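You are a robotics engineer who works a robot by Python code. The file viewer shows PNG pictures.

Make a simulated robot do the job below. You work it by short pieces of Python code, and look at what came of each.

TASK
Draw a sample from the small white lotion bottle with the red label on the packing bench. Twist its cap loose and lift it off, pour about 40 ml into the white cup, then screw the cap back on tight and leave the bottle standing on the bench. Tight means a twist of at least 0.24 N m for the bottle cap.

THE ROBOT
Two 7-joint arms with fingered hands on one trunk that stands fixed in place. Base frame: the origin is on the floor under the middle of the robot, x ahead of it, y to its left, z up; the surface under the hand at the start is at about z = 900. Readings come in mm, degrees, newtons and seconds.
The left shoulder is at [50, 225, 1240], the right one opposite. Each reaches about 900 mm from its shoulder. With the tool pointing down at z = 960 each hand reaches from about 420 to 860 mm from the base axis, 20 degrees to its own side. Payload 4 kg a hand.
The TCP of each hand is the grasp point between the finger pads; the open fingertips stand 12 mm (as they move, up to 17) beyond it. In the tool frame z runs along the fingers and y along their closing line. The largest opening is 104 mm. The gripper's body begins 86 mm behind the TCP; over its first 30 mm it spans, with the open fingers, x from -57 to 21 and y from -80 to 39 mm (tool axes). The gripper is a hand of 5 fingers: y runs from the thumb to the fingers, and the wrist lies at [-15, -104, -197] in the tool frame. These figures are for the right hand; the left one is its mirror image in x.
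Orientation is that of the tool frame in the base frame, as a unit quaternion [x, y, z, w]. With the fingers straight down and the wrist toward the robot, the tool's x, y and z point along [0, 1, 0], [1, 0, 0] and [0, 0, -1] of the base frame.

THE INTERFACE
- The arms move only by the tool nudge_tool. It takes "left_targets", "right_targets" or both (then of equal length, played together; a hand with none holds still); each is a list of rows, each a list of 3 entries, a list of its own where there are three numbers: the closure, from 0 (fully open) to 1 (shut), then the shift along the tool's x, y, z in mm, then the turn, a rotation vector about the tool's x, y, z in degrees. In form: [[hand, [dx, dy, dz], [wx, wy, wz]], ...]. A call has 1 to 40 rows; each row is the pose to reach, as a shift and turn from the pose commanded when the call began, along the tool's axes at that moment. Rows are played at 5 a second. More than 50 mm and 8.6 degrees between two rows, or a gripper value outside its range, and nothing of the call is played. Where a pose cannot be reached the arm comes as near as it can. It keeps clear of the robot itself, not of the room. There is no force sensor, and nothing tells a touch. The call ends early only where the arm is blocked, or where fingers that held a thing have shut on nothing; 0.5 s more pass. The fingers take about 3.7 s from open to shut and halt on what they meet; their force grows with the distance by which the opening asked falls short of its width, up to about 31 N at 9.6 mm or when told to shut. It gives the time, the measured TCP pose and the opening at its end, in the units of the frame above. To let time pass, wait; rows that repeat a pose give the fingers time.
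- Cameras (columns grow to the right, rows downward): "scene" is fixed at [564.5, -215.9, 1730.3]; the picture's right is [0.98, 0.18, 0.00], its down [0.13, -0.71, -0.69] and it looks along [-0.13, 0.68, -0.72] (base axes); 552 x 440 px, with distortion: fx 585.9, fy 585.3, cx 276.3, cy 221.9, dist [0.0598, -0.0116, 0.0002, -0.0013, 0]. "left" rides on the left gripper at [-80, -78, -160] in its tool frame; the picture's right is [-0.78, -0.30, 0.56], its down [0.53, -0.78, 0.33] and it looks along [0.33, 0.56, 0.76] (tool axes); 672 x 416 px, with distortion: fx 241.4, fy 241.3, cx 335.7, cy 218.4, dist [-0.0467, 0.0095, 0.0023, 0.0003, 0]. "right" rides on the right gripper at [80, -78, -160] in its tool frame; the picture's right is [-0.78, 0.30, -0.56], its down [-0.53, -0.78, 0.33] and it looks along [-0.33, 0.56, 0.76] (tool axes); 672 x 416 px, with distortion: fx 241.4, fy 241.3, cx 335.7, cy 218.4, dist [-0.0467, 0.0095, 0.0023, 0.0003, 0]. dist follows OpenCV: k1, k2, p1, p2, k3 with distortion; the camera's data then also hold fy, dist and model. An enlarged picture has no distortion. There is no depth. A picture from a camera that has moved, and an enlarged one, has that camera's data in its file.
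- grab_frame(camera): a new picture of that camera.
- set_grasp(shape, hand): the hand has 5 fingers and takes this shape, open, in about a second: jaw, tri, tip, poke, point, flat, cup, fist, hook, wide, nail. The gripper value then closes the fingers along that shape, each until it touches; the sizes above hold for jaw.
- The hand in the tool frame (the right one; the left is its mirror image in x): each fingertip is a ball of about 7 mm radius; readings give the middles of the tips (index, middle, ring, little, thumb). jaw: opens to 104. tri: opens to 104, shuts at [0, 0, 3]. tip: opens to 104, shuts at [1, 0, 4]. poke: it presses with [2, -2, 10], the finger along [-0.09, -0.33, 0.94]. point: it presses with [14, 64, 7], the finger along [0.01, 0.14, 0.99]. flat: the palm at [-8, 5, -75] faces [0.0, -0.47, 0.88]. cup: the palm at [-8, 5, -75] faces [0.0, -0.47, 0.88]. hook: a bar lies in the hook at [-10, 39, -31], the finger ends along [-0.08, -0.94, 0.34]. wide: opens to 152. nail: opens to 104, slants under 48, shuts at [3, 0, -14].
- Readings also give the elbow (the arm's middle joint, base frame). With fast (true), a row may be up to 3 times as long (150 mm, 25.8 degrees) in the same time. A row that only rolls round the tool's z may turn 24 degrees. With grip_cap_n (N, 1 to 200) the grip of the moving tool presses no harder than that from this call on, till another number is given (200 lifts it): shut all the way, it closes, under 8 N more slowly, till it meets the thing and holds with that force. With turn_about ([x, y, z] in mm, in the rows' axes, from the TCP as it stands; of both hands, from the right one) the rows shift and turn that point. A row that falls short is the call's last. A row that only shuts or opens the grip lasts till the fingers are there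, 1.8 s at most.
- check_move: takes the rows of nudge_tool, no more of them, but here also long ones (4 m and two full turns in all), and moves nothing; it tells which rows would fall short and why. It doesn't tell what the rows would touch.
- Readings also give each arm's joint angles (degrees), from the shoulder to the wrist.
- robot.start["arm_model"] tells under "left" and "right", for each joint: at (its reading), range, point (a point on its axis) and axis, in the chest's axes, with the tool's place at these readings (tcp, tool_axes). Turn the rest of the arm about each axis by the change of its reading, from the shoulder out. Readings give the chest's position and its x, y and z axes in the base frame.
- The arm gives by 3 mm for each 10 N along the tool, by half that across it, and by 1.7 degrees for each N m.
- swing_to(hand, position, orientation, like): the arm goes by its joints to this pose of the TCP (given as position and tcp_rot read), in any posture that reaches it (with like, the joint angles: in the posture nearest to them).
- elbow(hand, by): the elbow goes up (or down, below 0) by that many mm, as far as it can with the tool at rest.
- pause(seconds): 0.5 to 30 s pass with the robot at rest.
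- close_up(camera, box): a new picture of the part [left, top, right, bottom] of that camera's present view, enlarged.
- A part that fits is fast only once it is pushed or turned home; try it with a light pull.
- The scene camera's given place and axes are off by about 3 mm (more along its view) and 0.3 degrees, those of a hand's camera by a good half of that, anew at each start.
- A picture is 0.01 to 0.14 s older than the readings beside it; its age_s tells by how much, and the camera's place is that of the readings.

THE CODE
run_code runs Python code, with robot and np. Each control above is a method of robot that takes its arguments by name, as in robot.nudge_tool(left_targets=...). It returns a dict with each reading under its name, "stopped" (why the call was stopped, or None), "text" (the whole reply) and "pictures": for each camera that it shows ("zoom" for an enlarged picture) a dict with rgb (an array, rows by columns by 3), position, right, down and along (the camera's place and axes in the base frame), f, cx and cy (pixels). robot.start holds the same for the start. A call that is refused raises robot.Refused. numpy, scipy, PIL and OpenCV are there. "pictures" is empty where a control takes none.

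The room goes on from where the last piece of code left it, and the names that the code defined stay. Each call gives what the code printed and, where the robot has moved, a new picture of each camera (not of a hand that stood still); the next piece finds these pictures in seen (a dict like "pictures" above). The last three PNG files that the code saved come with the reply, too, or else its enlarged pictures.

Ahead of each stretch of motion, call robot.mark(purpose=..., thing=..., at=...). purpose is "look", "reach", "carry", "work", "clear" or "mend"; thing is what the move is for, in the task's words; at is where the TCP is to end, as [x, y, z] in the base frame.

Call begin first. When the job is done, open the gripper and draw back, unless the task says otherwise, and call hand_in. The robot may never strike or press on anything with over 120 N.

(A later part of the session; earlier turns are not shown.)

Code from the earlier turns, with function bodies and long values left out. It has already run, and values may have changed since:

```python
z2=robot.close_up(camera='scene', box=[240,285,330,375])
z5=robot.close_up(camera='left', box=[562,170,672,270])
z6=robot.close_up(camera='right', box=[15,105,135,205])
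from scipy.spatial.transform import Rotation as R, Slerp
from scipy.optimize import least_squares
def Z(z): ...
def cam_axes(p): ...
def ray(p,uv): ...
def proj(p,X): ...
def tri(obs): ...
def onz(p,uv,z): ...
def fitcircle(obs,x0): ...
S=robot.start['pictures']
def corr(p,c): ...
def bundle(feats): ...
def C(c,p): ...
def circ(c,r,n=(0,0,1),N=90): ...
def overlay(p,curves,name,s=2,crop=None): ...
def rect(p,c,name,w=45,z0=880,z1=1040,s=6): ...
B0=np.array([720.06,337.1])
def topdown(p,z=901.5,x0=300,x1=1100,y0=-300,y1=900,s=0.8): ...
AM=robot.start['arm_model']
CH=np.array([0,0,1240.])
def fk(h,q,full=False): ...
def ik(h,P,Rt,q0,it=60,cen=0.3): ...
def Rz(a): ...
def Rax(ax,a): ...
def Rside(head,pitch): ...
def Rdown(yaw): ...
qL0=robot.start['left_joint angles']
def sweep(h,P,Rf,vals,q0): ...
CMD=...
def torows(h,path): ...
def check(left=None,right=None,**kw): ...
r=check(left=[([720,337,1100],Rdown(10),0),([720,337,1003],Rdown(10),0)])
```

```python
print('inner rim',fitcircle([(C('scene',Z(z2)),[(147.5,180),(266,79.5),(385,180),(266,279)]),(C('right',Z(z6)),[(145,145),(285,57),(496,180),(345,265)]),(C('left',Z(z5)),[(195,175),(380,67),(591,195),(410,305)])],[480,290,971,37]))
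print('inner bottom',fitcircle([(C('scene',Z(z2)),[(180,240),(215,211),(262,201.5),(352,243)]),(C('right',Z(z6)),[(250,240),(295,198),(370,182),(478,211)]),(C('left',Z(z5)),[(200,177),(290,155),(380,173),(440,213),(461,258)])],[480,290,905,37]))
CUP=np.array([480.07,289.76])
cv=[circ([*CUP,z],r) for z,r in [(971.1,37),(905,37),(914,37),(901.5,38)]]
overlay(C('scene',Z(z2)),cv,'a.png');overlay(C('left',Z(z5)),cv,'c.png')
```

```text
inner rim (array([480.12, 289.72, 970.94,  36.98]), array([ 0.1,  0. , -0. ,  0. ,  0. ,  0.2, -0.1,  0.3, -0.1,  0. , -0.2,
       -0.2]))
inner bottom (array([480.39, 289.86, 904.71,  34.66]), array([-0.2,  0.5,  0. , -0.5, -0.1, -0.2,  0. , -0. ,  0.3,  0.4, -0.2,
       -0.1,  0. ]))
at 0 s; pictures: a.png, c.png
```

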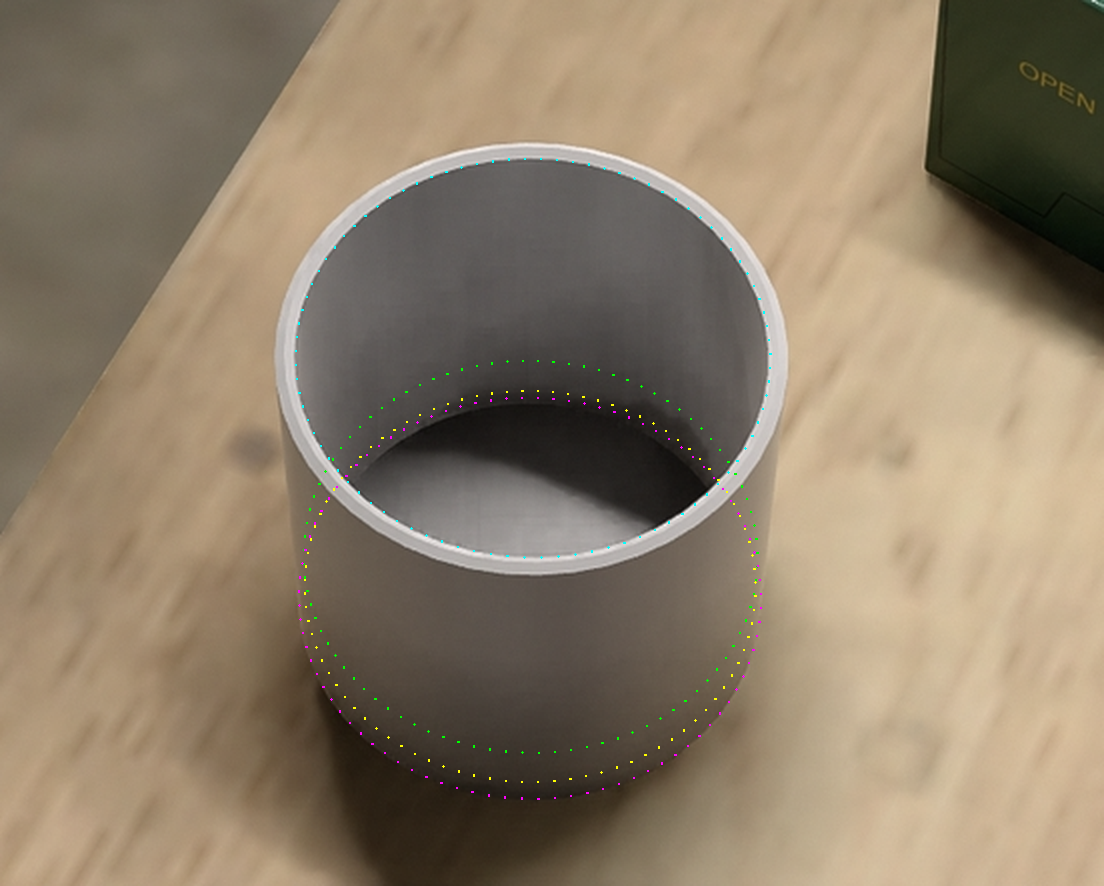

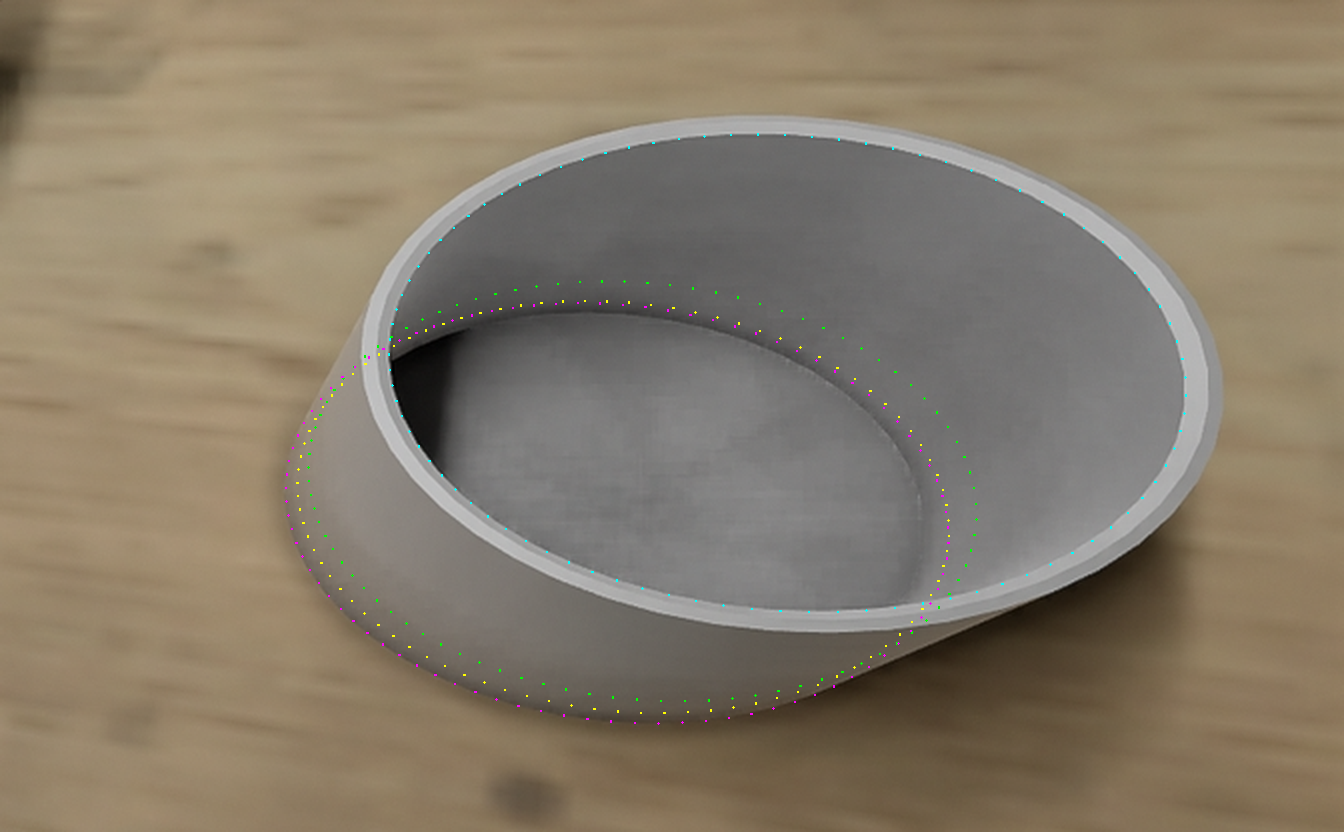

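```python
from scipy.interpolate import CubicSpline, PchipInterpolator
from scipy.spatial.transform import RotationSpline
LAST=robot.start
def meas(h,r=None):
    r=r or LAST; return np.array(r[h+'_position'],float),R.from_quat(r[h+'_tcp_rot']).as_matrix()
def report(r,hs=('left','right')):
    print('t',r['t'],'stopped',r['stopped'])
    for h in hs:
        P,Rm=meas(h,r)
        print(h,'pos',P,'err',P-CMD[h][0],'rot err',np.degrees(R.from_matrix(Rm@CMD[h][1].T).as_rotvec()),'gap',r[h+'_finger_gap'])
        print('   tips',r[h+'_fingertips'],'\n   q',r[h+'_joint angles'],'elbow',r[h+'_elbow'])
def play(left=None,right=None,quiet=False,**kw):
    global LAST
    if left is not None: kw['left_targets']=torows('left',left)
    if right is not None: kw['right_targets']=torows('right',right)
    r=robot.nudge_tool(**kw); LAST=r
    hs=[]
    for h,p in (('left',left),('right',right)):
        if p is not None: CMD[h]=[np.array(p[-1][0],float),np.array(p[-1][1]),p[-1][2]]; hs.append(h)
    if r['stopped'] or 'short' in r['text']: print('!!!',r['text'])
    if not quiet: report(r,hs)
    return r
def bez(pts,s):
    p=[np.array(a,float) for a in pts]
    while len(p)>1: p=[a*(1-s)+b*s for a,b in zip(p[:-1],p[1:])]
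    return p[0]
def slerp(R0,R1,s): return R.from_rotvec(R.from_matrix(R1@R0.T).as_rotvec()*s).as_matrix()@R0
def ramp(s,a=0,b=1): return float(np.clip((s-a)/(b-a),0,1))
def sm(s,a=0,b=1): s=ramp(s,a,b); return s*s*(3-2*s)
def timed(fs,v=40,w=7.5,acc=3,n=None):
    # fs: functions s->(P,R,c); rows at even speed with soft start and end
    ss=np.linspace(0,1,301); cost=np.zeros(300)
    for f in fs:
        X=[f(s) for s in ss]
        c=[max(np.linalg.norm(b[0]-a[0])/v,np.degrees(R.from_matrix(b[1]@a[1].T).magnitude())/w,1e-6) for a,b in zip(X[:-1],X[1:])]
        cost=np.maximum(cost,c)
    L=np.r_[0,np.cumsum(cost)]
    n=n or int(np.ceil(L[-1]+acc))
    k=np.arange(n); wts=np.minimum(1,np.minimum(k+1,n-k)/(acc+1)); u=np.cumsum(wts)/wts.sum()
    S_=np.interp(u*L[-1],L,ss); S_[-1]=1
    return [[f(s) for s in S_] for f in fs]
CAPT=np.array([2.5,0,7.0])  # cap middle in the left tool frame
def Lpose(capc,yaw,Rb=np.eye(3)):
    Rt=Rb@Rdown(yaw); return np.array(capc,float)-Rt@CAPT,Rt
Ppre,Rpre=Lpose([*B0,1036],-30)
robot.mark(purpose='reach',thing='cap of the lotion bottle',at=Lpose([*B0,1000],-30)[0].tolist())
r=robot.set_grasp(shape='tri',hand='left'); LAST=r; report(r,['left'])
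P0,R0,_=CMD['left']
f=lambda s:(bez([P0,[600,410,1200],Ppre+[0,0,110],Ppre],s),slerp(R0,Rpre,sm(s,0,.9)),0.45*ramp(s,0,.9))
path,=timed([f]); print(len(path),check(left=path)['text'])
```

```text
t 0.9 stopped None
left pos [ 384.5  534.  1213. ] err [ 0.4 -0.5 -0.3] rot err [ 0.09 -0.06  0.02] gap 102.3
   tips [[-7.6, 58.4, 2.7], [9.5, 58.9, 3.2], [25.1, -8.0, -49.8], [35.7, -9.3, -56.4], [-0.4, -58.4, 1.8]] 
   q [-25.9, 80.3, 65.6, 114.8, 72.7, -100.7, 35.2] elbow [37.3, 572.2, 1200.7]
15 every row is in reach
left fingertips at the last pose, as now bent (base frame): [[765.0, 299.0, 1040.0], [775.0, 313.0, 1039.0], [724.0, 361.0, 1093.0], [729.0, 371.0, 1099.0], [668.0, 364.0, 1041.0]]
at 1 s; pictures: scene
```

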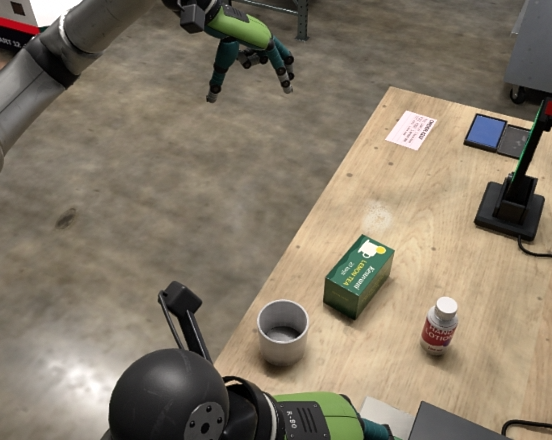

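```python
CAPT=np.array([0.7,0,7.0])
Ppre,Rpre=Lpose([*B0,1028],-30)
path,=timed([f]); r=play(left=path)
def zoomat(cam,X,half,p=None):
    p=p or robot.grab_frame(camera=cam)['pictures'][cam]
    u,v=proj(C(cam,p),X)[0]; H,Wd=p['rgb'].shape[:2]
    hx=half*Wd/H
    box=[max(0,u-hx),max(0,v-half),min(Wd,u+hx),min(H,v+half)]
    return C(cam,Z(robot.close_up(camera=cam,box=[int(round(b)) for b in box])))
X=[*B0,1012]
pl=zoomat('left',X,55); ps=zoomat('scene',X,40); pr=zoomat('right',X,36)
P,Rm=CMD['left'][:2]; tips=np.array(r['left_fingertips'])@Rm.T+P
def ball(p,c,r): return circ(c,r,np.array(c)-p['position'],N=40)
for p,n in ((pl,'a'),(ps,'b'),(pr,'c')):
    overlay(p,[circ([*B0,1008.3],15.3)]+[ball(p,tips[i],7) for i in (0,1,4)],n+'.png')
```

```text
t 4.5 stopped None
left pos [ 719.8  337.5 1037.3] err [0.09 1.01 2.3 ] rot err [ 0.16 -0.04  0.1 ] gap 57.2
   tips [[-8.5, 36.1, 4.2], [9.1, 35.7, 4.5], [25.6, -7.2, -55.2], [36.0, -8.4, -60.5], [-0.2, -35.8, 3.2]] 
   q [-66.4, 144.8, 34.3, 58.7, 154.7, -36.6, -39.5] elbow [323.0, 416.0, 1337.1]
at 5 s; pictures: scene, left, a.png, b.png, c.png
```

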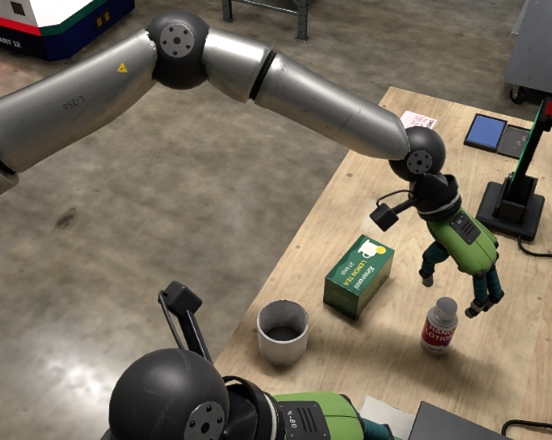

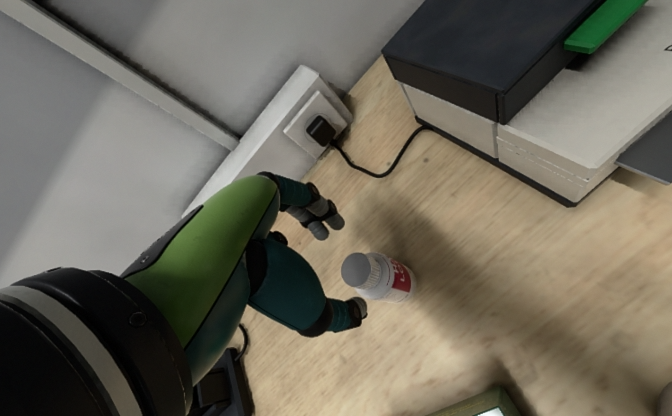

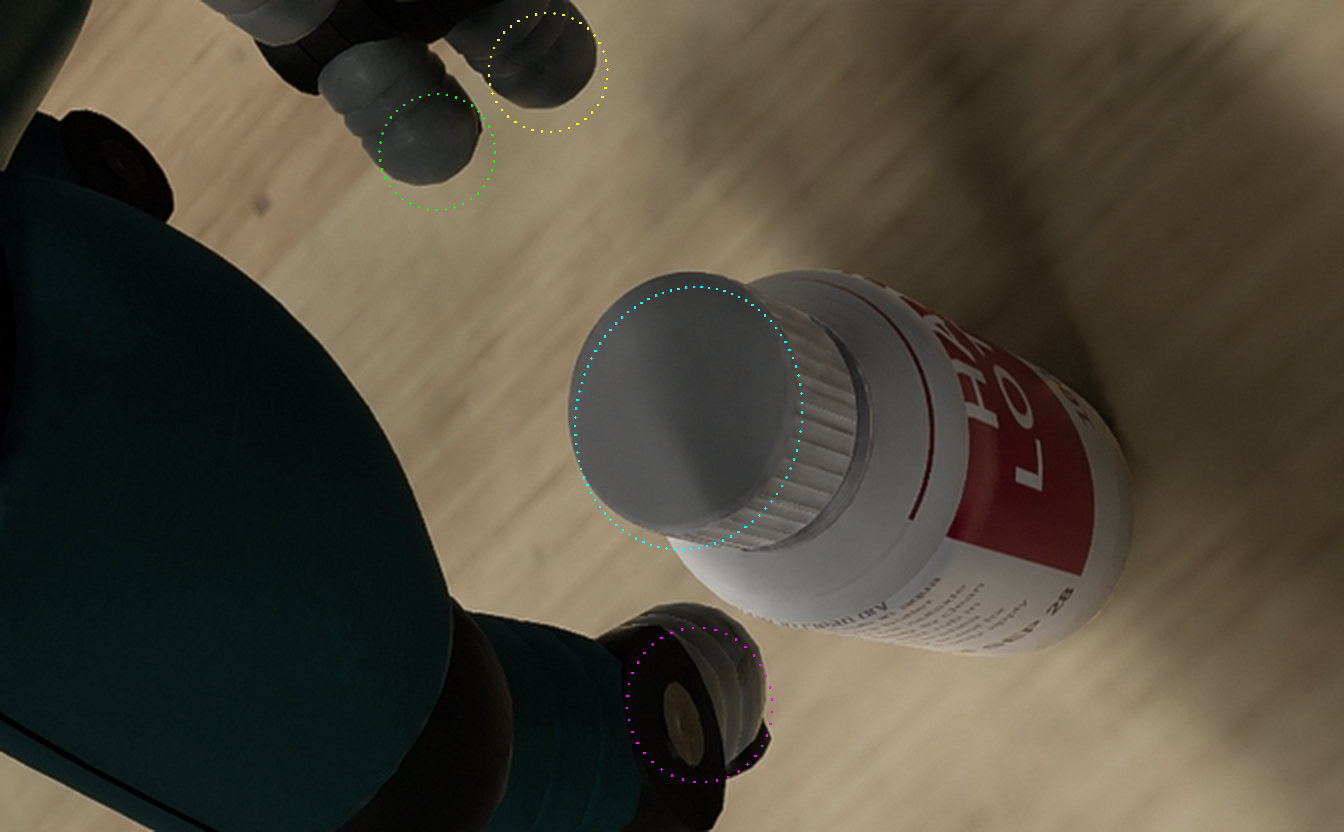

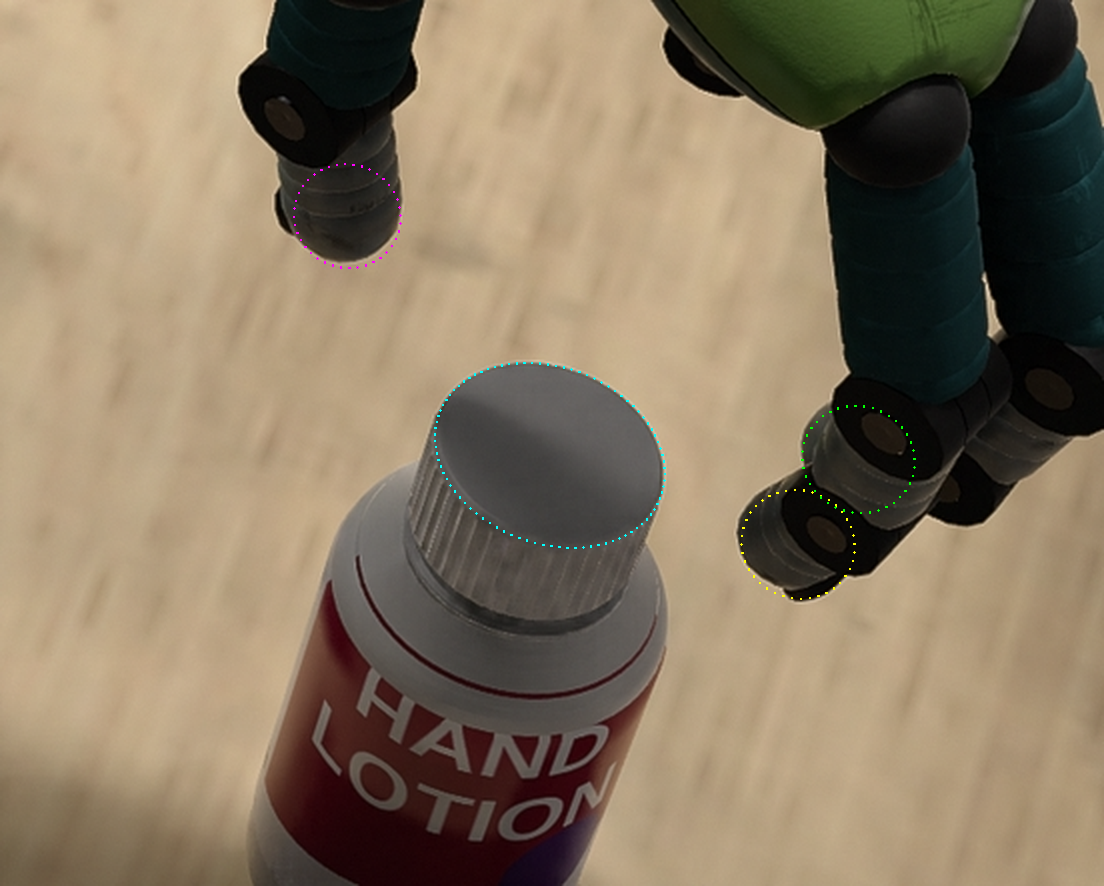

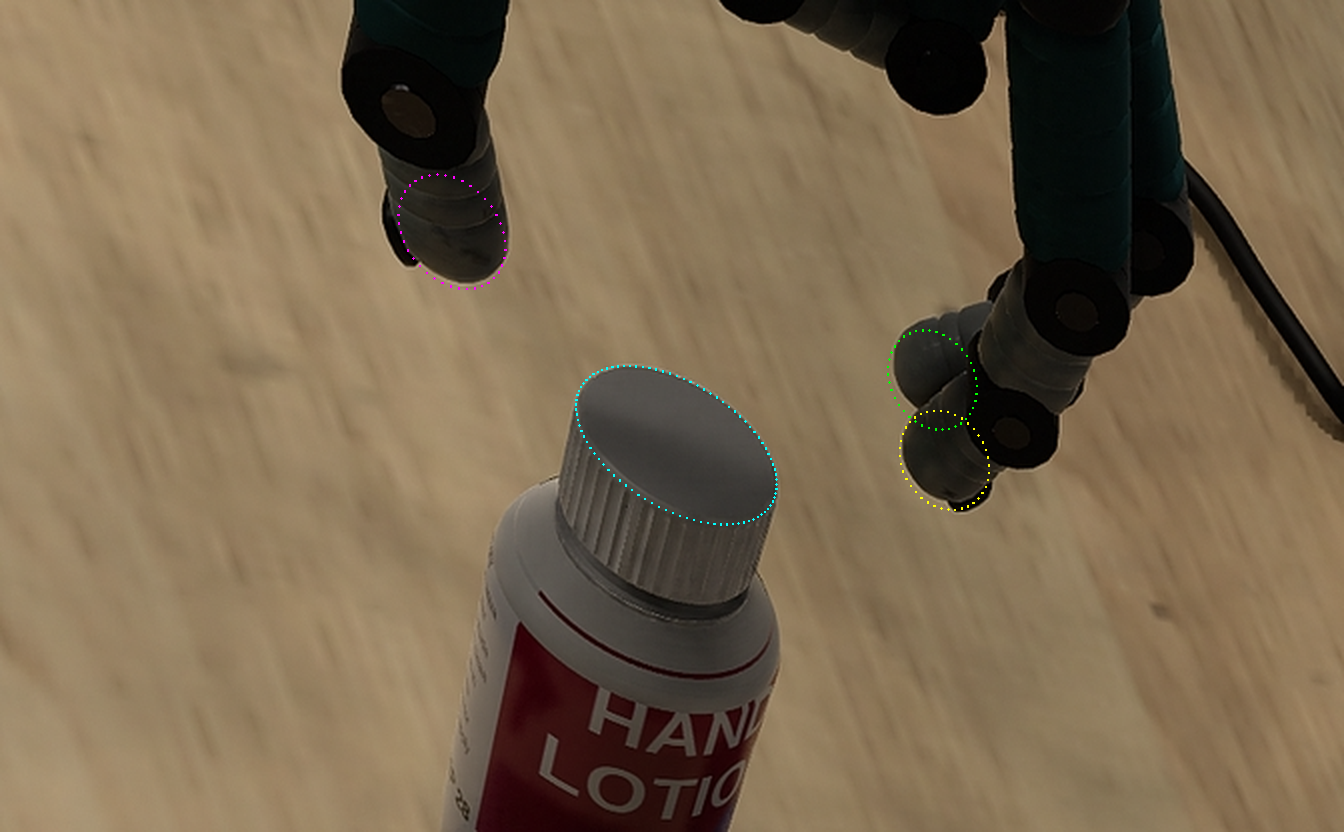

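```python
def rawzoom(cam,X,half):
    p=robot.grab_frame(camera=cam)['pictures'][cam]
    u,v=proj(C(cam,p),X)[0]; H,Wd=p['rgb'].shape[:2]; hx=half*Wd/H
    box=[max(0,u-hx),max(0,v-half),min(Wd,u+hx),min(H,v+half)]
    return Z(robot.close_up(camera=cam,box=[int(round(b)) for b in box]))
def bright(p,g=0.6):
    q=dict(p); q['rgb']=(255*(np.array(p['rgb'])/255.)**g).astype(np.uint8); return q
Pm,Rm=meas('left'); tipsm=np.array(LAST['left_fingertips'])@Rm.T+Pm
ql=rawzoom('left',Pm,62); qs=rawzoom('scene',X,40); qr=rawzoom('right',X,36)
for c,p,n in (('left',ql,'a'),('scene',qs,'b'),('right',qr,'c')):
    p=C(c,p); overlay(bright(p),[circ([*B0,1008.3],15.3)]+[ball(p,tipsm[i],6.8) for i in (0,1,4)],n+'.png')
    print(c,proj(p,np.r_[tipsm[[0,1,4]],[[*B0,1008.3]]])*2+.5)
print(fk('left',LAST['left_joint angles'])[0],Pm,CMD['left'][0])
```

```text
left [[655.9  146.92]
 [557.52 217.77]
 [788.35 709.91]
 [790.6  448.48]]
scene [[802.77 527.82]
 [863.05 442.63]
 [351.01 200.08]
 [549.68 454.24]]
right [[945.5  444.17]
 [933.41 363.49]
 [451.2  213.34]
 [678.51 445.28]]
[ 719.41  336.62 1035.84] [ 719.8  337.5 1037.3] [ 719.71  336.49 1035.  ]
at 5 s; pictures: a.png, b.png, c.png
```

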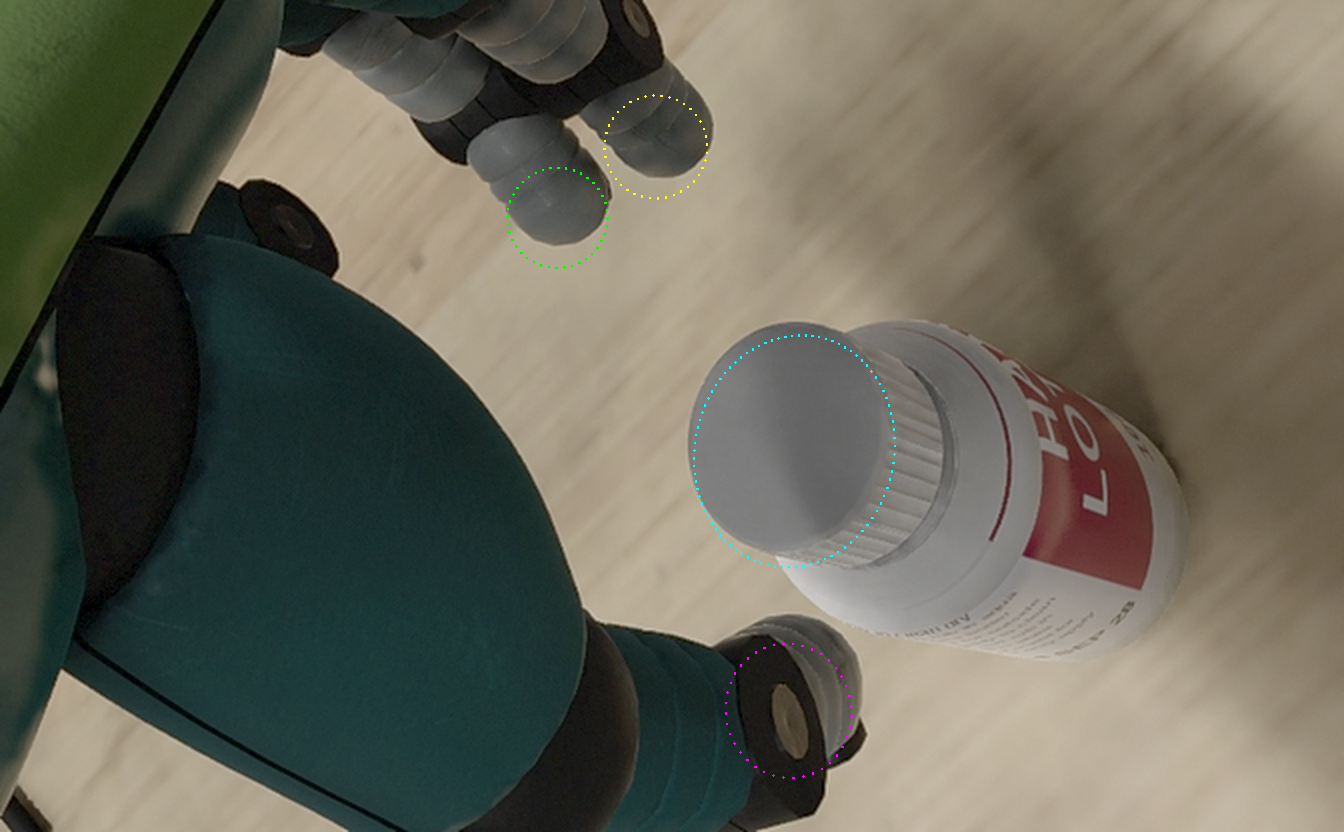

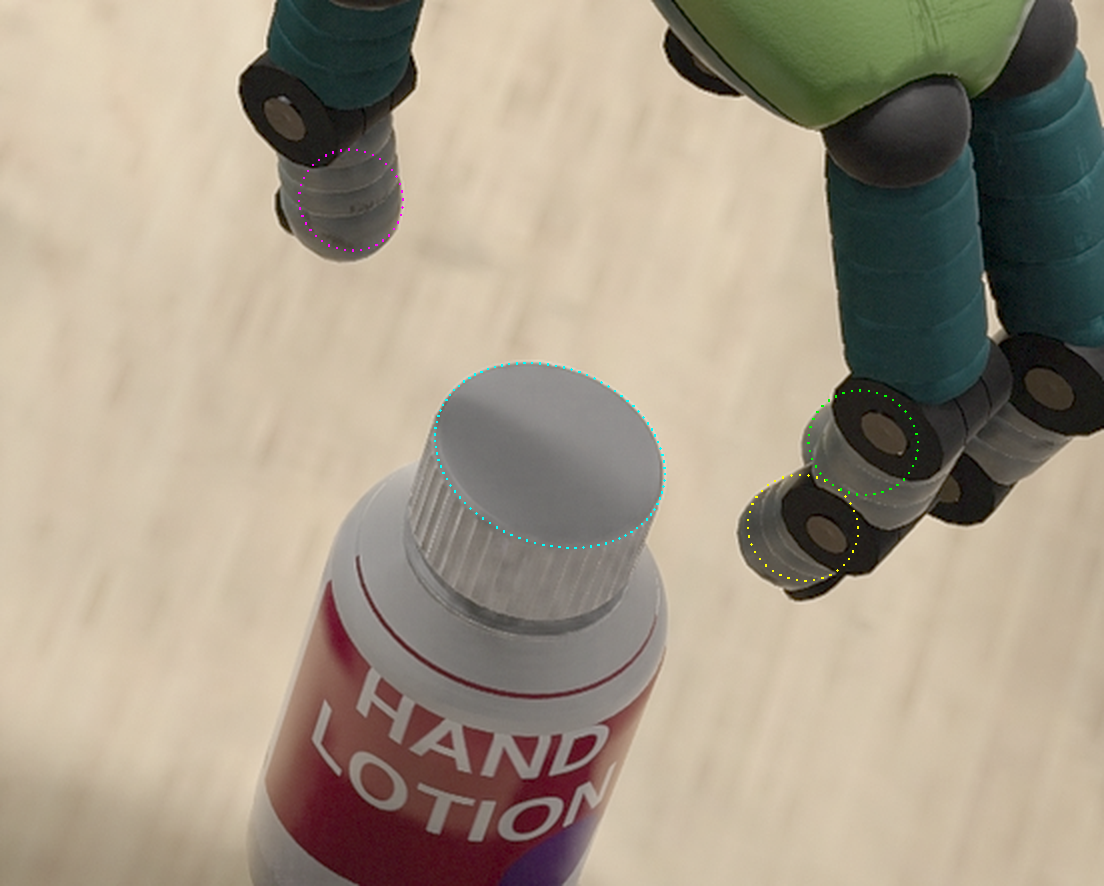

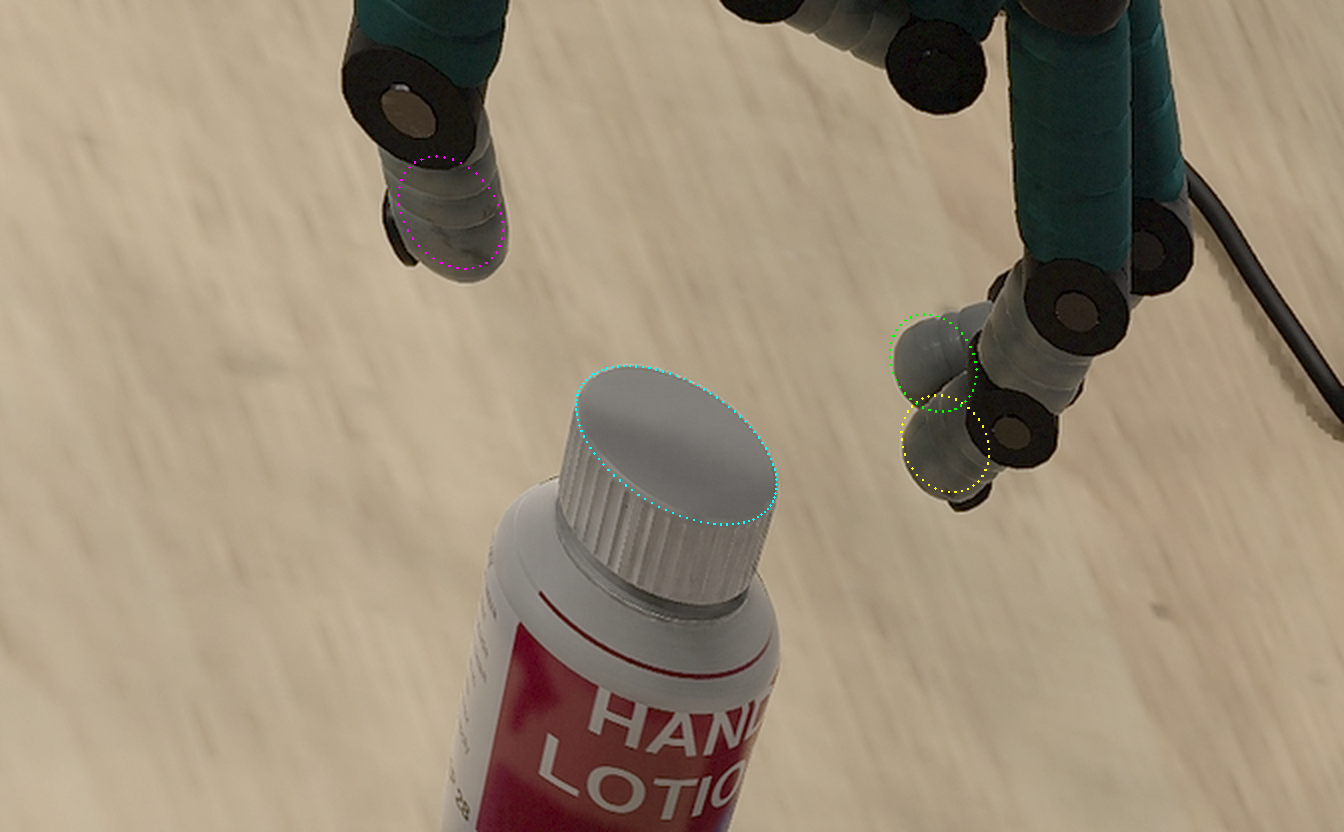

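```python
CAL={'left_tips':[(ql,tipsm[i],(np.array(uv)-.5)/2) for i,uv in ((0,(660,127)),(1,(558,195)),(4,(793,684)))]}
CAPT=np.array([0.2,0,4.0])
Pg,Rg=Lpose([*B0,999.5],-30)
robot.mark(purpose='reach',thing='cap of the lotion bottle',at=Pg.tolist())
P0,R0,c0=CMD['left']
path=[(P0+(Pg-P0)*s,Rg,c) for s,c in ((.25,.48),(.6,.52),(.88,.56),(1,.6),(1,1.0))]
r=play(left=path)
X=[*B0,995]
pl=zoomat('left',X,55); ps=zoomat('scene',[*B0,975],45); pr=zoomat('right',[*B0,975],40)
for p,n in ((pl,'a'),(ps,'b'),(pr,'c')):
    overlay(bright(p),[circ([*B0,1008.3],15.3),circ([*B0,904.5],23)],n+'.png')
```

```text
!!! t: 5.6
left_position: [719.2, 337.4, 1016.4]
left_tcp_rot: [0.866, 0.501, 0.001, -0.001]
left_finger_gap: 43.3
left_shape: tri
left_fingertips: [[-8.3, 28.8, 3.3], [9.0, 27.6, 3.2], [25.4, -6.6, -55.8], [36.1, -7.5, -62.5], [-0.6, -26.0, 2.0]]
left_joint angles: [-66.5, 146.7, 28.7, 59.1, 163.6, -33.8, -45.1]
left_elbow: [330.0, 412.4, 1343.1]
left hand out of reach, approached as far as the arm can: row 3 (row 3: joint 1, 2, 5 at its end (1 is at the shoulder); short by 10.0 mm and 0.0 degrees)
right_position: [555.7, -0.3, 1184.1]
right_tcp_rot: [0.529, 0.849, 0.0, 0.0]
right_finger_gap: 103.6
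right_shape: jaw
right_fingertips: [[5.4, 58.5, 2.8], [-11.2, 58.7, 3.7], [-28.0, 58.9, 0.6], [-42.9, 56.6, -18.9], [-0.1, -58.4, 2.4]]
right_joint angles: [86.3, 22.0, -61.3, 99.3, 63.4, -91.7, 43.1]
right_elbow: [380.6, -338.0, 1228.8]
left joints allow a turn about the tool's z of: [0.0, -10.0]
chest position: [-0.5, 0.3, 1240.5]
chest axes: [[1.0, 0.0, 0.0], [0.0, 1.0, 0.0], [0.0, 0.0, 1.0]]
t 5.6 stopped None
left pos [ 719.2  337.4 1016.4] err [-0.76  0.47 12.9 ] rot err [ 0.16 -0.04  0.1 ] gap 43.3
   tips [[-8.3, 28.8, 3.3], [9.0, 27.6, 3.2], [25.4, -6.6, -55.8], [36.1, -7.5, -62.5], [-0.6, -26.0, 2.0]] 
   q [-66.5, 146.7, 28.7, 59.1, 163.6, -33.8, -45.1] elbow [330.0, 412.4, 1343.1]
at 6 s; pictures: scene, left, a.png, b.png, c.png
```

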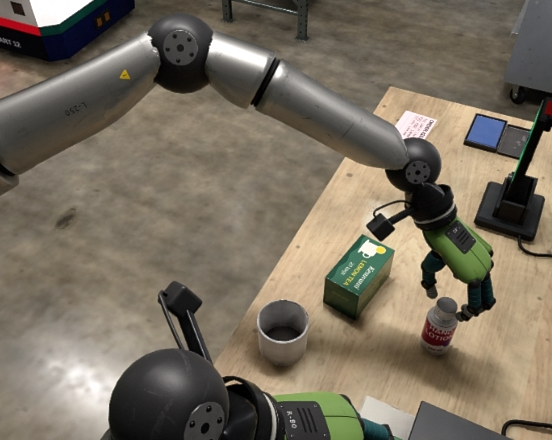

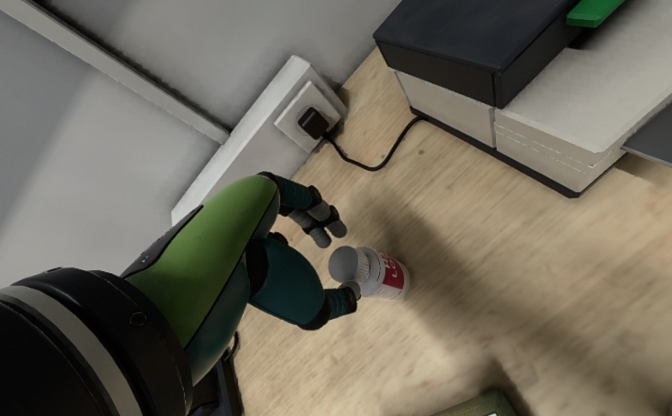

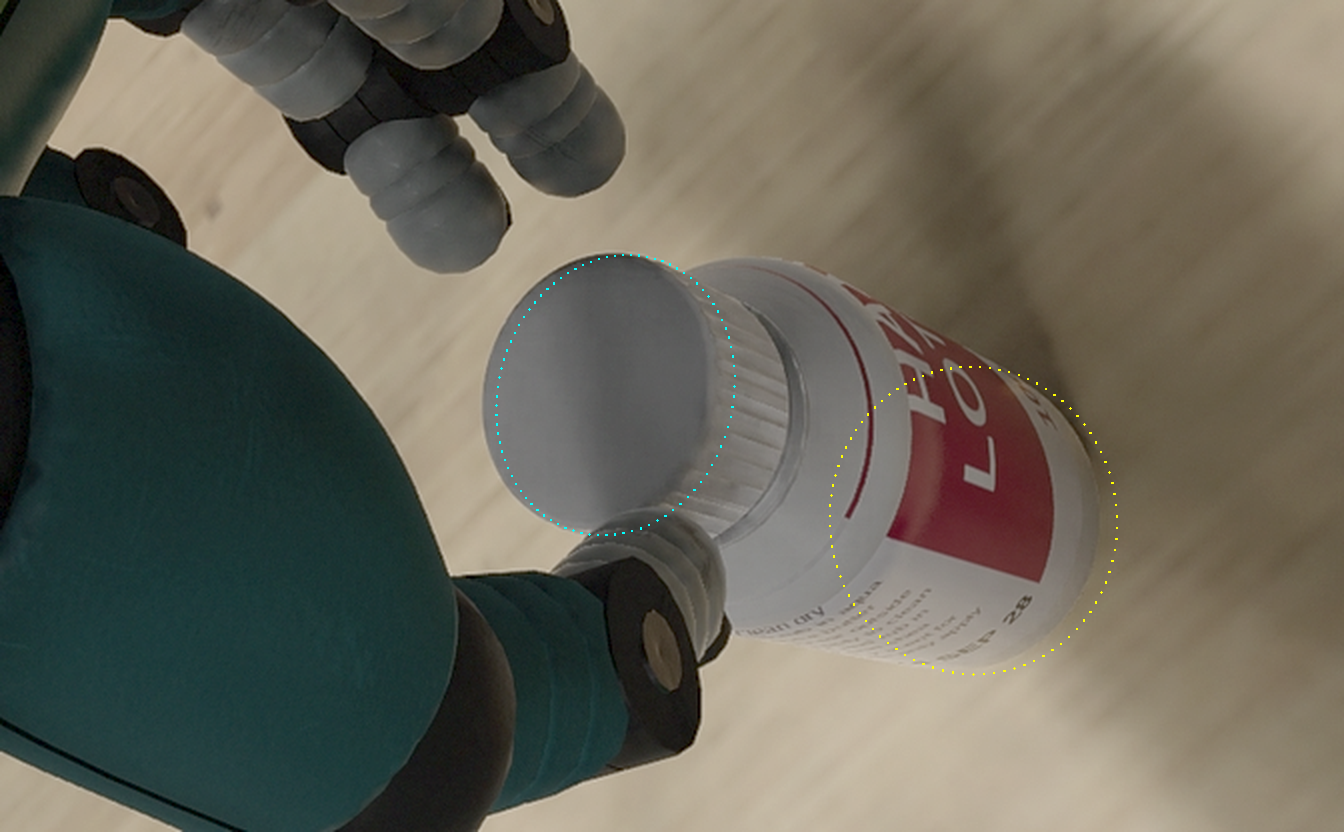

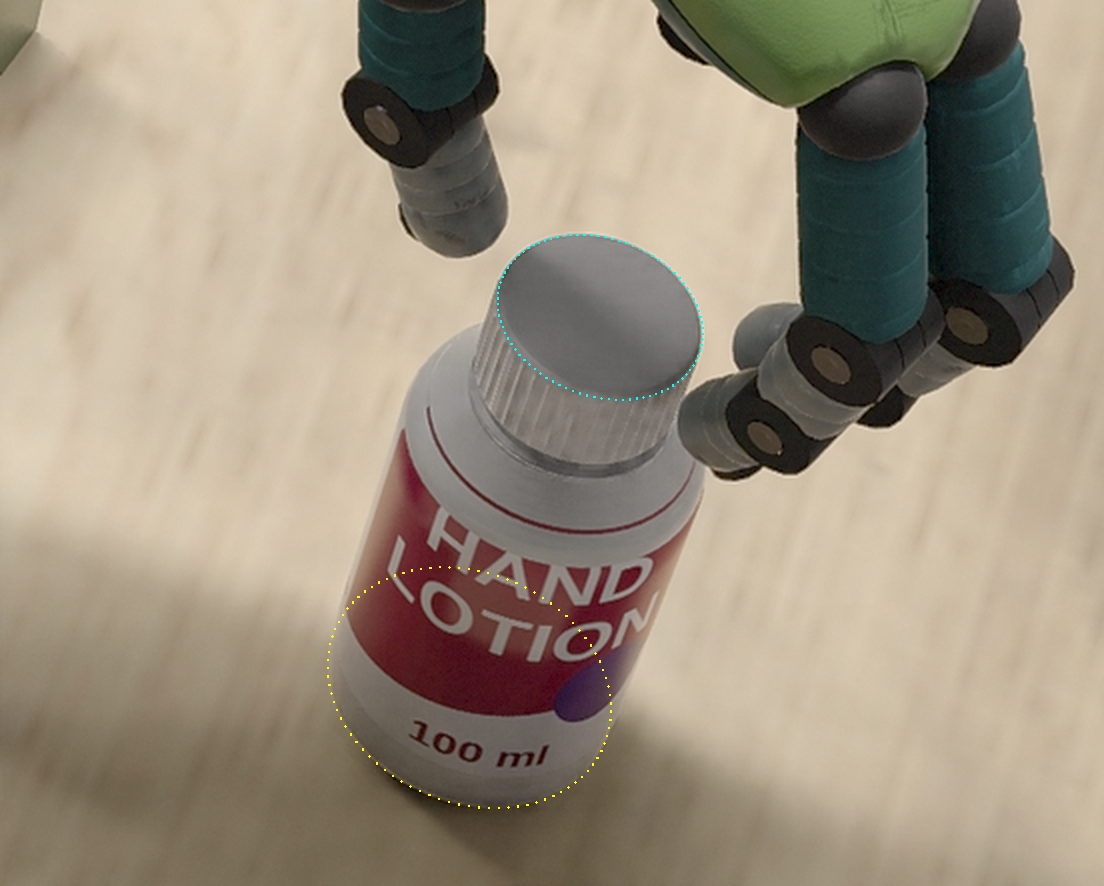

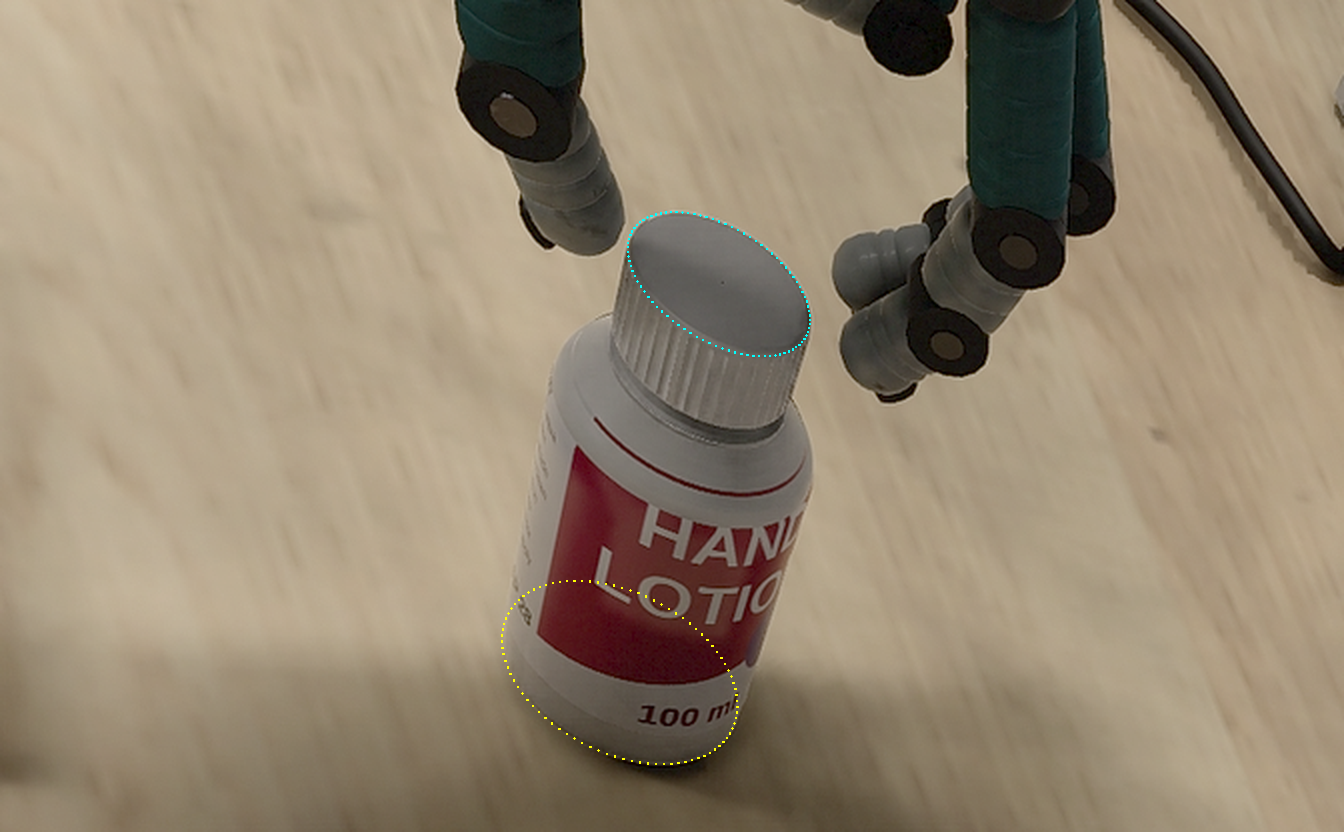

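```python
def cmdpose(h):
    # commanded position, from check_move's fingertip places
    key=h+' fingertips at the last pose, as now bent (base frame)'
    tips=np.array(LAST[h+'_fingertips']); R0=CMD[h][1]; est=[]
    rng=np.random.default_rng(0)
    for i in range(8):
        d=rng.uniform(-.5,.5,3)+[0,0,-1]
        r=robot.check_move(**{h+'_targets':[[CMD[h][2],d.tolist(),[0,0,0]]]})
        est.append((np.array(r[key])-(tips+d)@R0.T).mean(0))
    return np.mean(est,0),r['text'].split('\n')[0]
print(cmdpose('left'),cmdpose('right'),CMD['right'][0])
def ikx(h,P,Rt,q0,sw):
    # exact solution with the elbow at swivel sw (0 = outward level, + up), no limits
    sgn=1 if h=='left' else -1
    def res(q):
        p,r,pts,axs=fk(h,q,True); s=pts[1]; d=pts[5]-s; d/=np.linalg.norm(d)
        o=np.cross([0,0,1],d)*sgn; o/=np.linalg.norm(o); u=np.cross(d,o)*sgn; e=pts[3]-s
        return np.r_[(P-p)/5,np.degrees(R.from_matrix(Rt@r.T).as_rotvec()),np.degrees(np.arctan2(e@u,e@o))-sw]
    s=least_squares(res,q0); return s.x,np.abs(s.fun).max()
def margin(h,q): rg=np.array(AM[h]['range']); return np.minimum(q-rg[:,0],rg[:,1]-q).min()
W=np.array([450,190,1045.])
for name,seed in (('here',[-55,125,50,120,80,-80,70]),('normal',[100,55,-100,120,80,-80,70])):
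  for sw in (0,15,30,45):
    out={}
    for rng_ in (range(0,151,30),range(0,-181,-30)):
        q=seed
        for y in rng_:
            q,e=ikx('left',W,Rdown(y),q,sw); out[y]=q
    print(name,sw,{y:int(margin('left',out[y])) for y in sorted(out)})
    if sw==30:
        for y in sorted(out): print('    ',y,out[y].round())
```

```text
(array([ 717.75,  336.74, 1016.75]), 'every row is in reach') (array([ 554.9 ,   -0.32, 1183.95]), 'every row is in reach') [ 555.    -0.4 1183.8]
here 0 {-180: -23, -150: -23, -120: -23, -90: -23, -60: -23, -30: -23, 0: -23, 30: -23, 60: -23, 90: -23, 120: -23, 150: -44}
here 15 {-180: -10, -150: -9, -120: -5, -90: 0, -60: 6, -30: 7, 0: 1, 30: -4, 60: -7, 90: -9, 120: -17, 150: -39}
here 30 {-180: -1, -150: 2, -120: 8, -90: 16, -60: 21, -30: 12, 0: 8, 30: 6, 60: 0, 90: -5, 120: -13, 150: -32}
     -180 [ -66.  148.   54.   91.  139.  -95. -136.]
     -150 [ -63.  142.   51.   93.  147.  -82. -116.]
     -120 [-58. 135.  45. 100. 150. -65. -95.]
     -90 [-50. 129.  38. 111. 146. -44. -69.]
     -60 [-42. 125.  32. 122. 118. -28. -19.]
     -30 [-41. 126.  32. 131.  69. -34.  53.]
     0 [-47. 132.  41. 135.  58. -57.  95.]
     30 [-54. 140.  51. 132.  67. -79. 122.]
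     60 [-59. 148.  56. 124.  82. -93. 146.]
     90 [ -63.  153.   58.  113.   98. -101.  166.]
     120 [ -65.  154.   58.  102.  113. -103.  185.]
     150 [ -66.  153.   57.   94.  127. -102.  205.]
here 45 {-180: -8, -150: -2, -120: -1, -90: -2, -60: 9, -30: 8, 0: 4, 30: -2, 60: -9, 90: -13, 120: -14, 150: -25}
normal 0 {-180: 3, -150: 17, -120: 34, -90: 33, -60: 22, -30: 12, 0: 8, 30: 11, 60: -4, 90: -11, 120: -20, 150: -44}
normal 15 {-180: 12, -150: 25, -120: 26, -90: 26, -60: 21, -30: 12, 0: 8, 30: 11, 60: 8, 90: 1, 120: -17, 150: -39}
normal 30 {-180: 20, -150: 17, -120: 12, -90: 4, -60: -1, -30: 0, 0: 8, 30: 11, 60: 20, 90: 5, 120: -13, 150: -32}
     -180 [ 114.   32. -126.   91.  139.  -95. -136.]
     -150 [ 117.   38. -129.   93.  147.  -82. -116.]
     -120 [ 122.   45. -135.  100.  150.  -65.  -95.]
     -90 [ 130.   51. -142.  111.  146.  -44.  -69.]
     -60 [ 138.   55. -148.  122.  118.  -28.  -19.]
     -30 [ 139.   54. -148.  131.   69.  -34.   53.]
     0 [ 133.   48. -139.  135.   58.  -57.   95.]
     30 [ 126.   40. -129.  132.   67.  -79.  122.]
     60 [ 121.   32. -124.  124.   82.  -93.  146.]
     90 [ 117.   27. -122.  113.   98. -101.  166.]
     120 [ 115.   26. -122.  102.  113. -103.  185.]
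     150 [ 114.   27. -123.   94.  127. -102.  205.]
normal 45 {-180: 6, -150: 2, -120: -3, -90: -10, -60: -15, -30: -13, 0: -5, 30: 4, 60: 10, 90: 8, 120: -7, 150: -25}
at 6 s; pictures: scene
```

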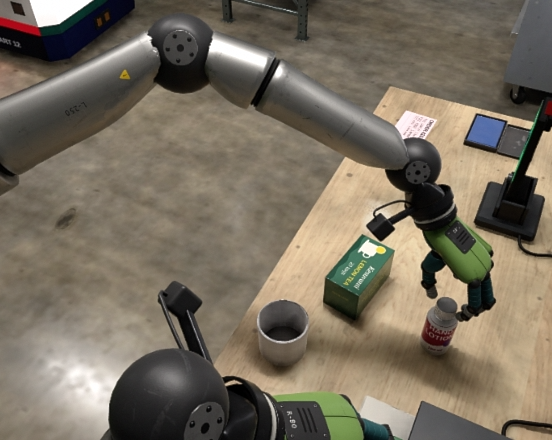

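```python
def sync(h):
    key=h+' fingertips at the last pose, as now bent (base frame)'
    tips=np.array(LAST[h+'_fingertips']); R0=CMD[h][1]; A=[];Bq=[]
    rng=np.random.default_rng(1)
    for i in range(40):
        d=R0.T@(rng.uniform(-1,1,3)*[60,60,50]+[-60,0,55])
        r=robot.check_move(**{h+'_targets':[[CMD[h][2],d.tolist(),[0,0,0]]]})
        if not r['text'].startswith('every row'): continue
        A+=list(tips+d); Bq+=r[key]
    A=np.array(A);Bq=np.array(Bq)
    rot,rs=R.align_vectors(Bq-Bq.mean(0),A-A.mean(0)); P=Bq.mean(0)-rot.apply(A.mean(0))
    print(h,len(A),'rms',rs/np.sqrt(len(A)),P,np.degrees(R.from_matrix(rot.as_matrix()@R0.T).as_rotvec()))
    return P,rot.as_matrix()
Pc,Rc=sync('left'); CMD['left']=[Pc,Rc,0.56]
def best(h,P,Rt,seed,sws=range(10,70,5)):
    o=[];q=seed
    for sw in sws:
        q,e=ikx(h,np.array(P,float),Rt,q,sw); o.append((margin(h,q) if e<.1 else -99,sw,q))
    return max(o,key=lambda a:a[0])
for y in (-20,-10,0,10,20,30):
    b=best('left',[720,337,1003],Rdown(y),LAST['left_joint angles']); print(y,round(b[0],1),b[1],b[2].round(),check(left=[([720,337,1014],Rdown(y),.5),([720,337,1002],Rdown(y),.5)])['text'].split('\n')[0])
for W in [(450,190,1045),(450,190,1090),(420,200,1070),(480,190,1090)]:
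    o={}
    for rng_ in (range(0,91,30),range(0,-181,-30)):
        q=[-55,125,50,120,80,-80,70]
        for y in rng_:
            m,sw,q=best('left',W,Rdown(y),q,range(10,50,4)); o[y]=int(m)
    print(W,dict(sorted(o.items())))
```

```text
left 200 rms 0.8612274443885226 [ 717.98  336.86 1016.82] [ 0.14 -0.31  0.1 ]
-20 -0.5 50 [-67. 146.  29.  63. 150. -27. -25.] every row is in reach
-10 0.3 50 [-65. 147.  29.  67. 132. -24.   1.] every row is in reach
0 0.1 45 [-66. 145.  34.  70. 107. -27.  31.] every row is in reach
10 0.3 45 [-66. 146.  35.  71.  94. -32.  51.] every row is in reach
20 -1.0 45 [-66. 148.  35.  72.  88. -38.  66.] left hand would fall short: row 2 (row 2: joint 1, 2 at its end (1 is at the shoulder); short by 5.0 mm and 0.0 degrees; another posture of the arm reaches the last pose)
30 -2.9 45 [-67. 150.  36.  71.  85. -45.  77.] left hand would fall short: row 1, 2 (row 1: joint 1, 2 at its end (1 is at the shoulder); short by 2.0 mm and 6.0 degrees; another posture of the arm reaches the last pose)
(450, 190, 1045) {-180: -1, -150: 3, -120: 9, -90: 16, -60: 21, -30: 12, 0: 8, 30: 7, 60: 0, 90: -3}
(450, 190, 1090) {-180: 0, -150: 4, -120: 10, -90: 19, -60: 22, -30: 13, 0: 9, 30: 9, 60: 3, 90: -1}
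(420, 200, 1070) {-180: 2, -150: 8, -120: 12, -90: 21, -60: 17, -30: 7, 0: 3, 30: 5, 60: 4, 90: 0}
(480, 190, 1090) {-180: -2, -150: 2, -120: 9, -90: 14, -60: 21, -30: 19, 0: 15, 30: 8, 60: 2, 90: -3}
at 6 s; pictures: scene
```

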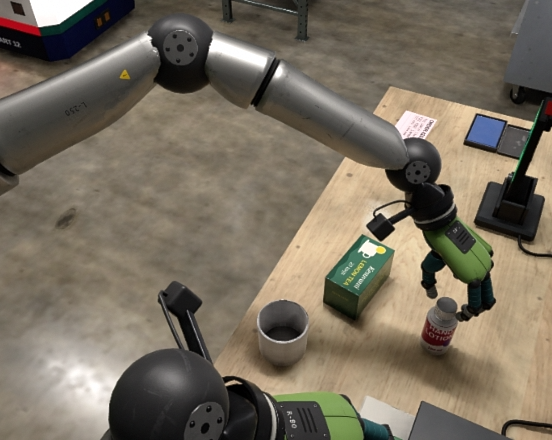

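```python
def go(left=None,right=None,**kw):
    t=check(left=left,right=right)['text']
    if not t.startswith('every row'):
        print('NOT PLAYED:',t); return None
    return play(left=left,right=right,**kw)
CAPT=np.array([0.2,0,2.5])
Pg,Rg=Lpose([*B0,1000.3],-5)
robot.mark(purpose='reach',thing='cap of the lotion bottle',at=Pg.tolist())
P0,R0,c0=CMD['left']
path,=timed([lambda s:(P0+(Pg-P0)*np.array([sm(s,0,.6),sm(s,0,.6),s**1.3]),slerp(R0,Rg,s),0.58)],acc=2)
r=go(left=path)
def look3(X,curves,hl=55,hs=42,hr=38,tipsof='left',cams_=('left','scene','right')):
    out={}
    for c,h,n in zip(('left','scene','right'),(hl,hs,hr),'abc'):
        if c not in cams_: continue
        raw=rawzoom(c,X,h); p=C(c,raw); cv=list(curves)
        if tipsof:
            P,Rm=CMD[tipsof][:2]; tips=np.array(LAST[tipsof+'_fingertips'])@Rm.T+P
            cv+=[ball(p,tips[i],6.8) for i in (0,1,4)]
        overlay(bright(p,.7),cv,n+'.png'); out[c]=raw
    return out
o=look3([*B0,995],[circ([*B0,1008.3],15.3)])
print(fk('left',LAST['left_joint angles'])[0])
```

```text
t 7.1 stopped None
left pos [ 719.3  336.  1004.2] err [-0.74 -0.9   1.4 ] rot err [0.01 0.16 0.06] gap 43.9
   tips [[-8.3, 28.8, 3.3], [8.7, 28.8, 3.8], [25.4, -6.6, -55.8], [36.1, -7.5, -62.5], [0.1, -29.9, 2.6]] 
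   q [-64.8, 146.7, 29.9, 68.5, 120.7, -24.3, 15.7] elbow [328.2, 408.0, 1347.6]
[ 719.86  336.4  1003.23]
at 7 s; pictures: scene, left, a.png, b.png, c.png
```

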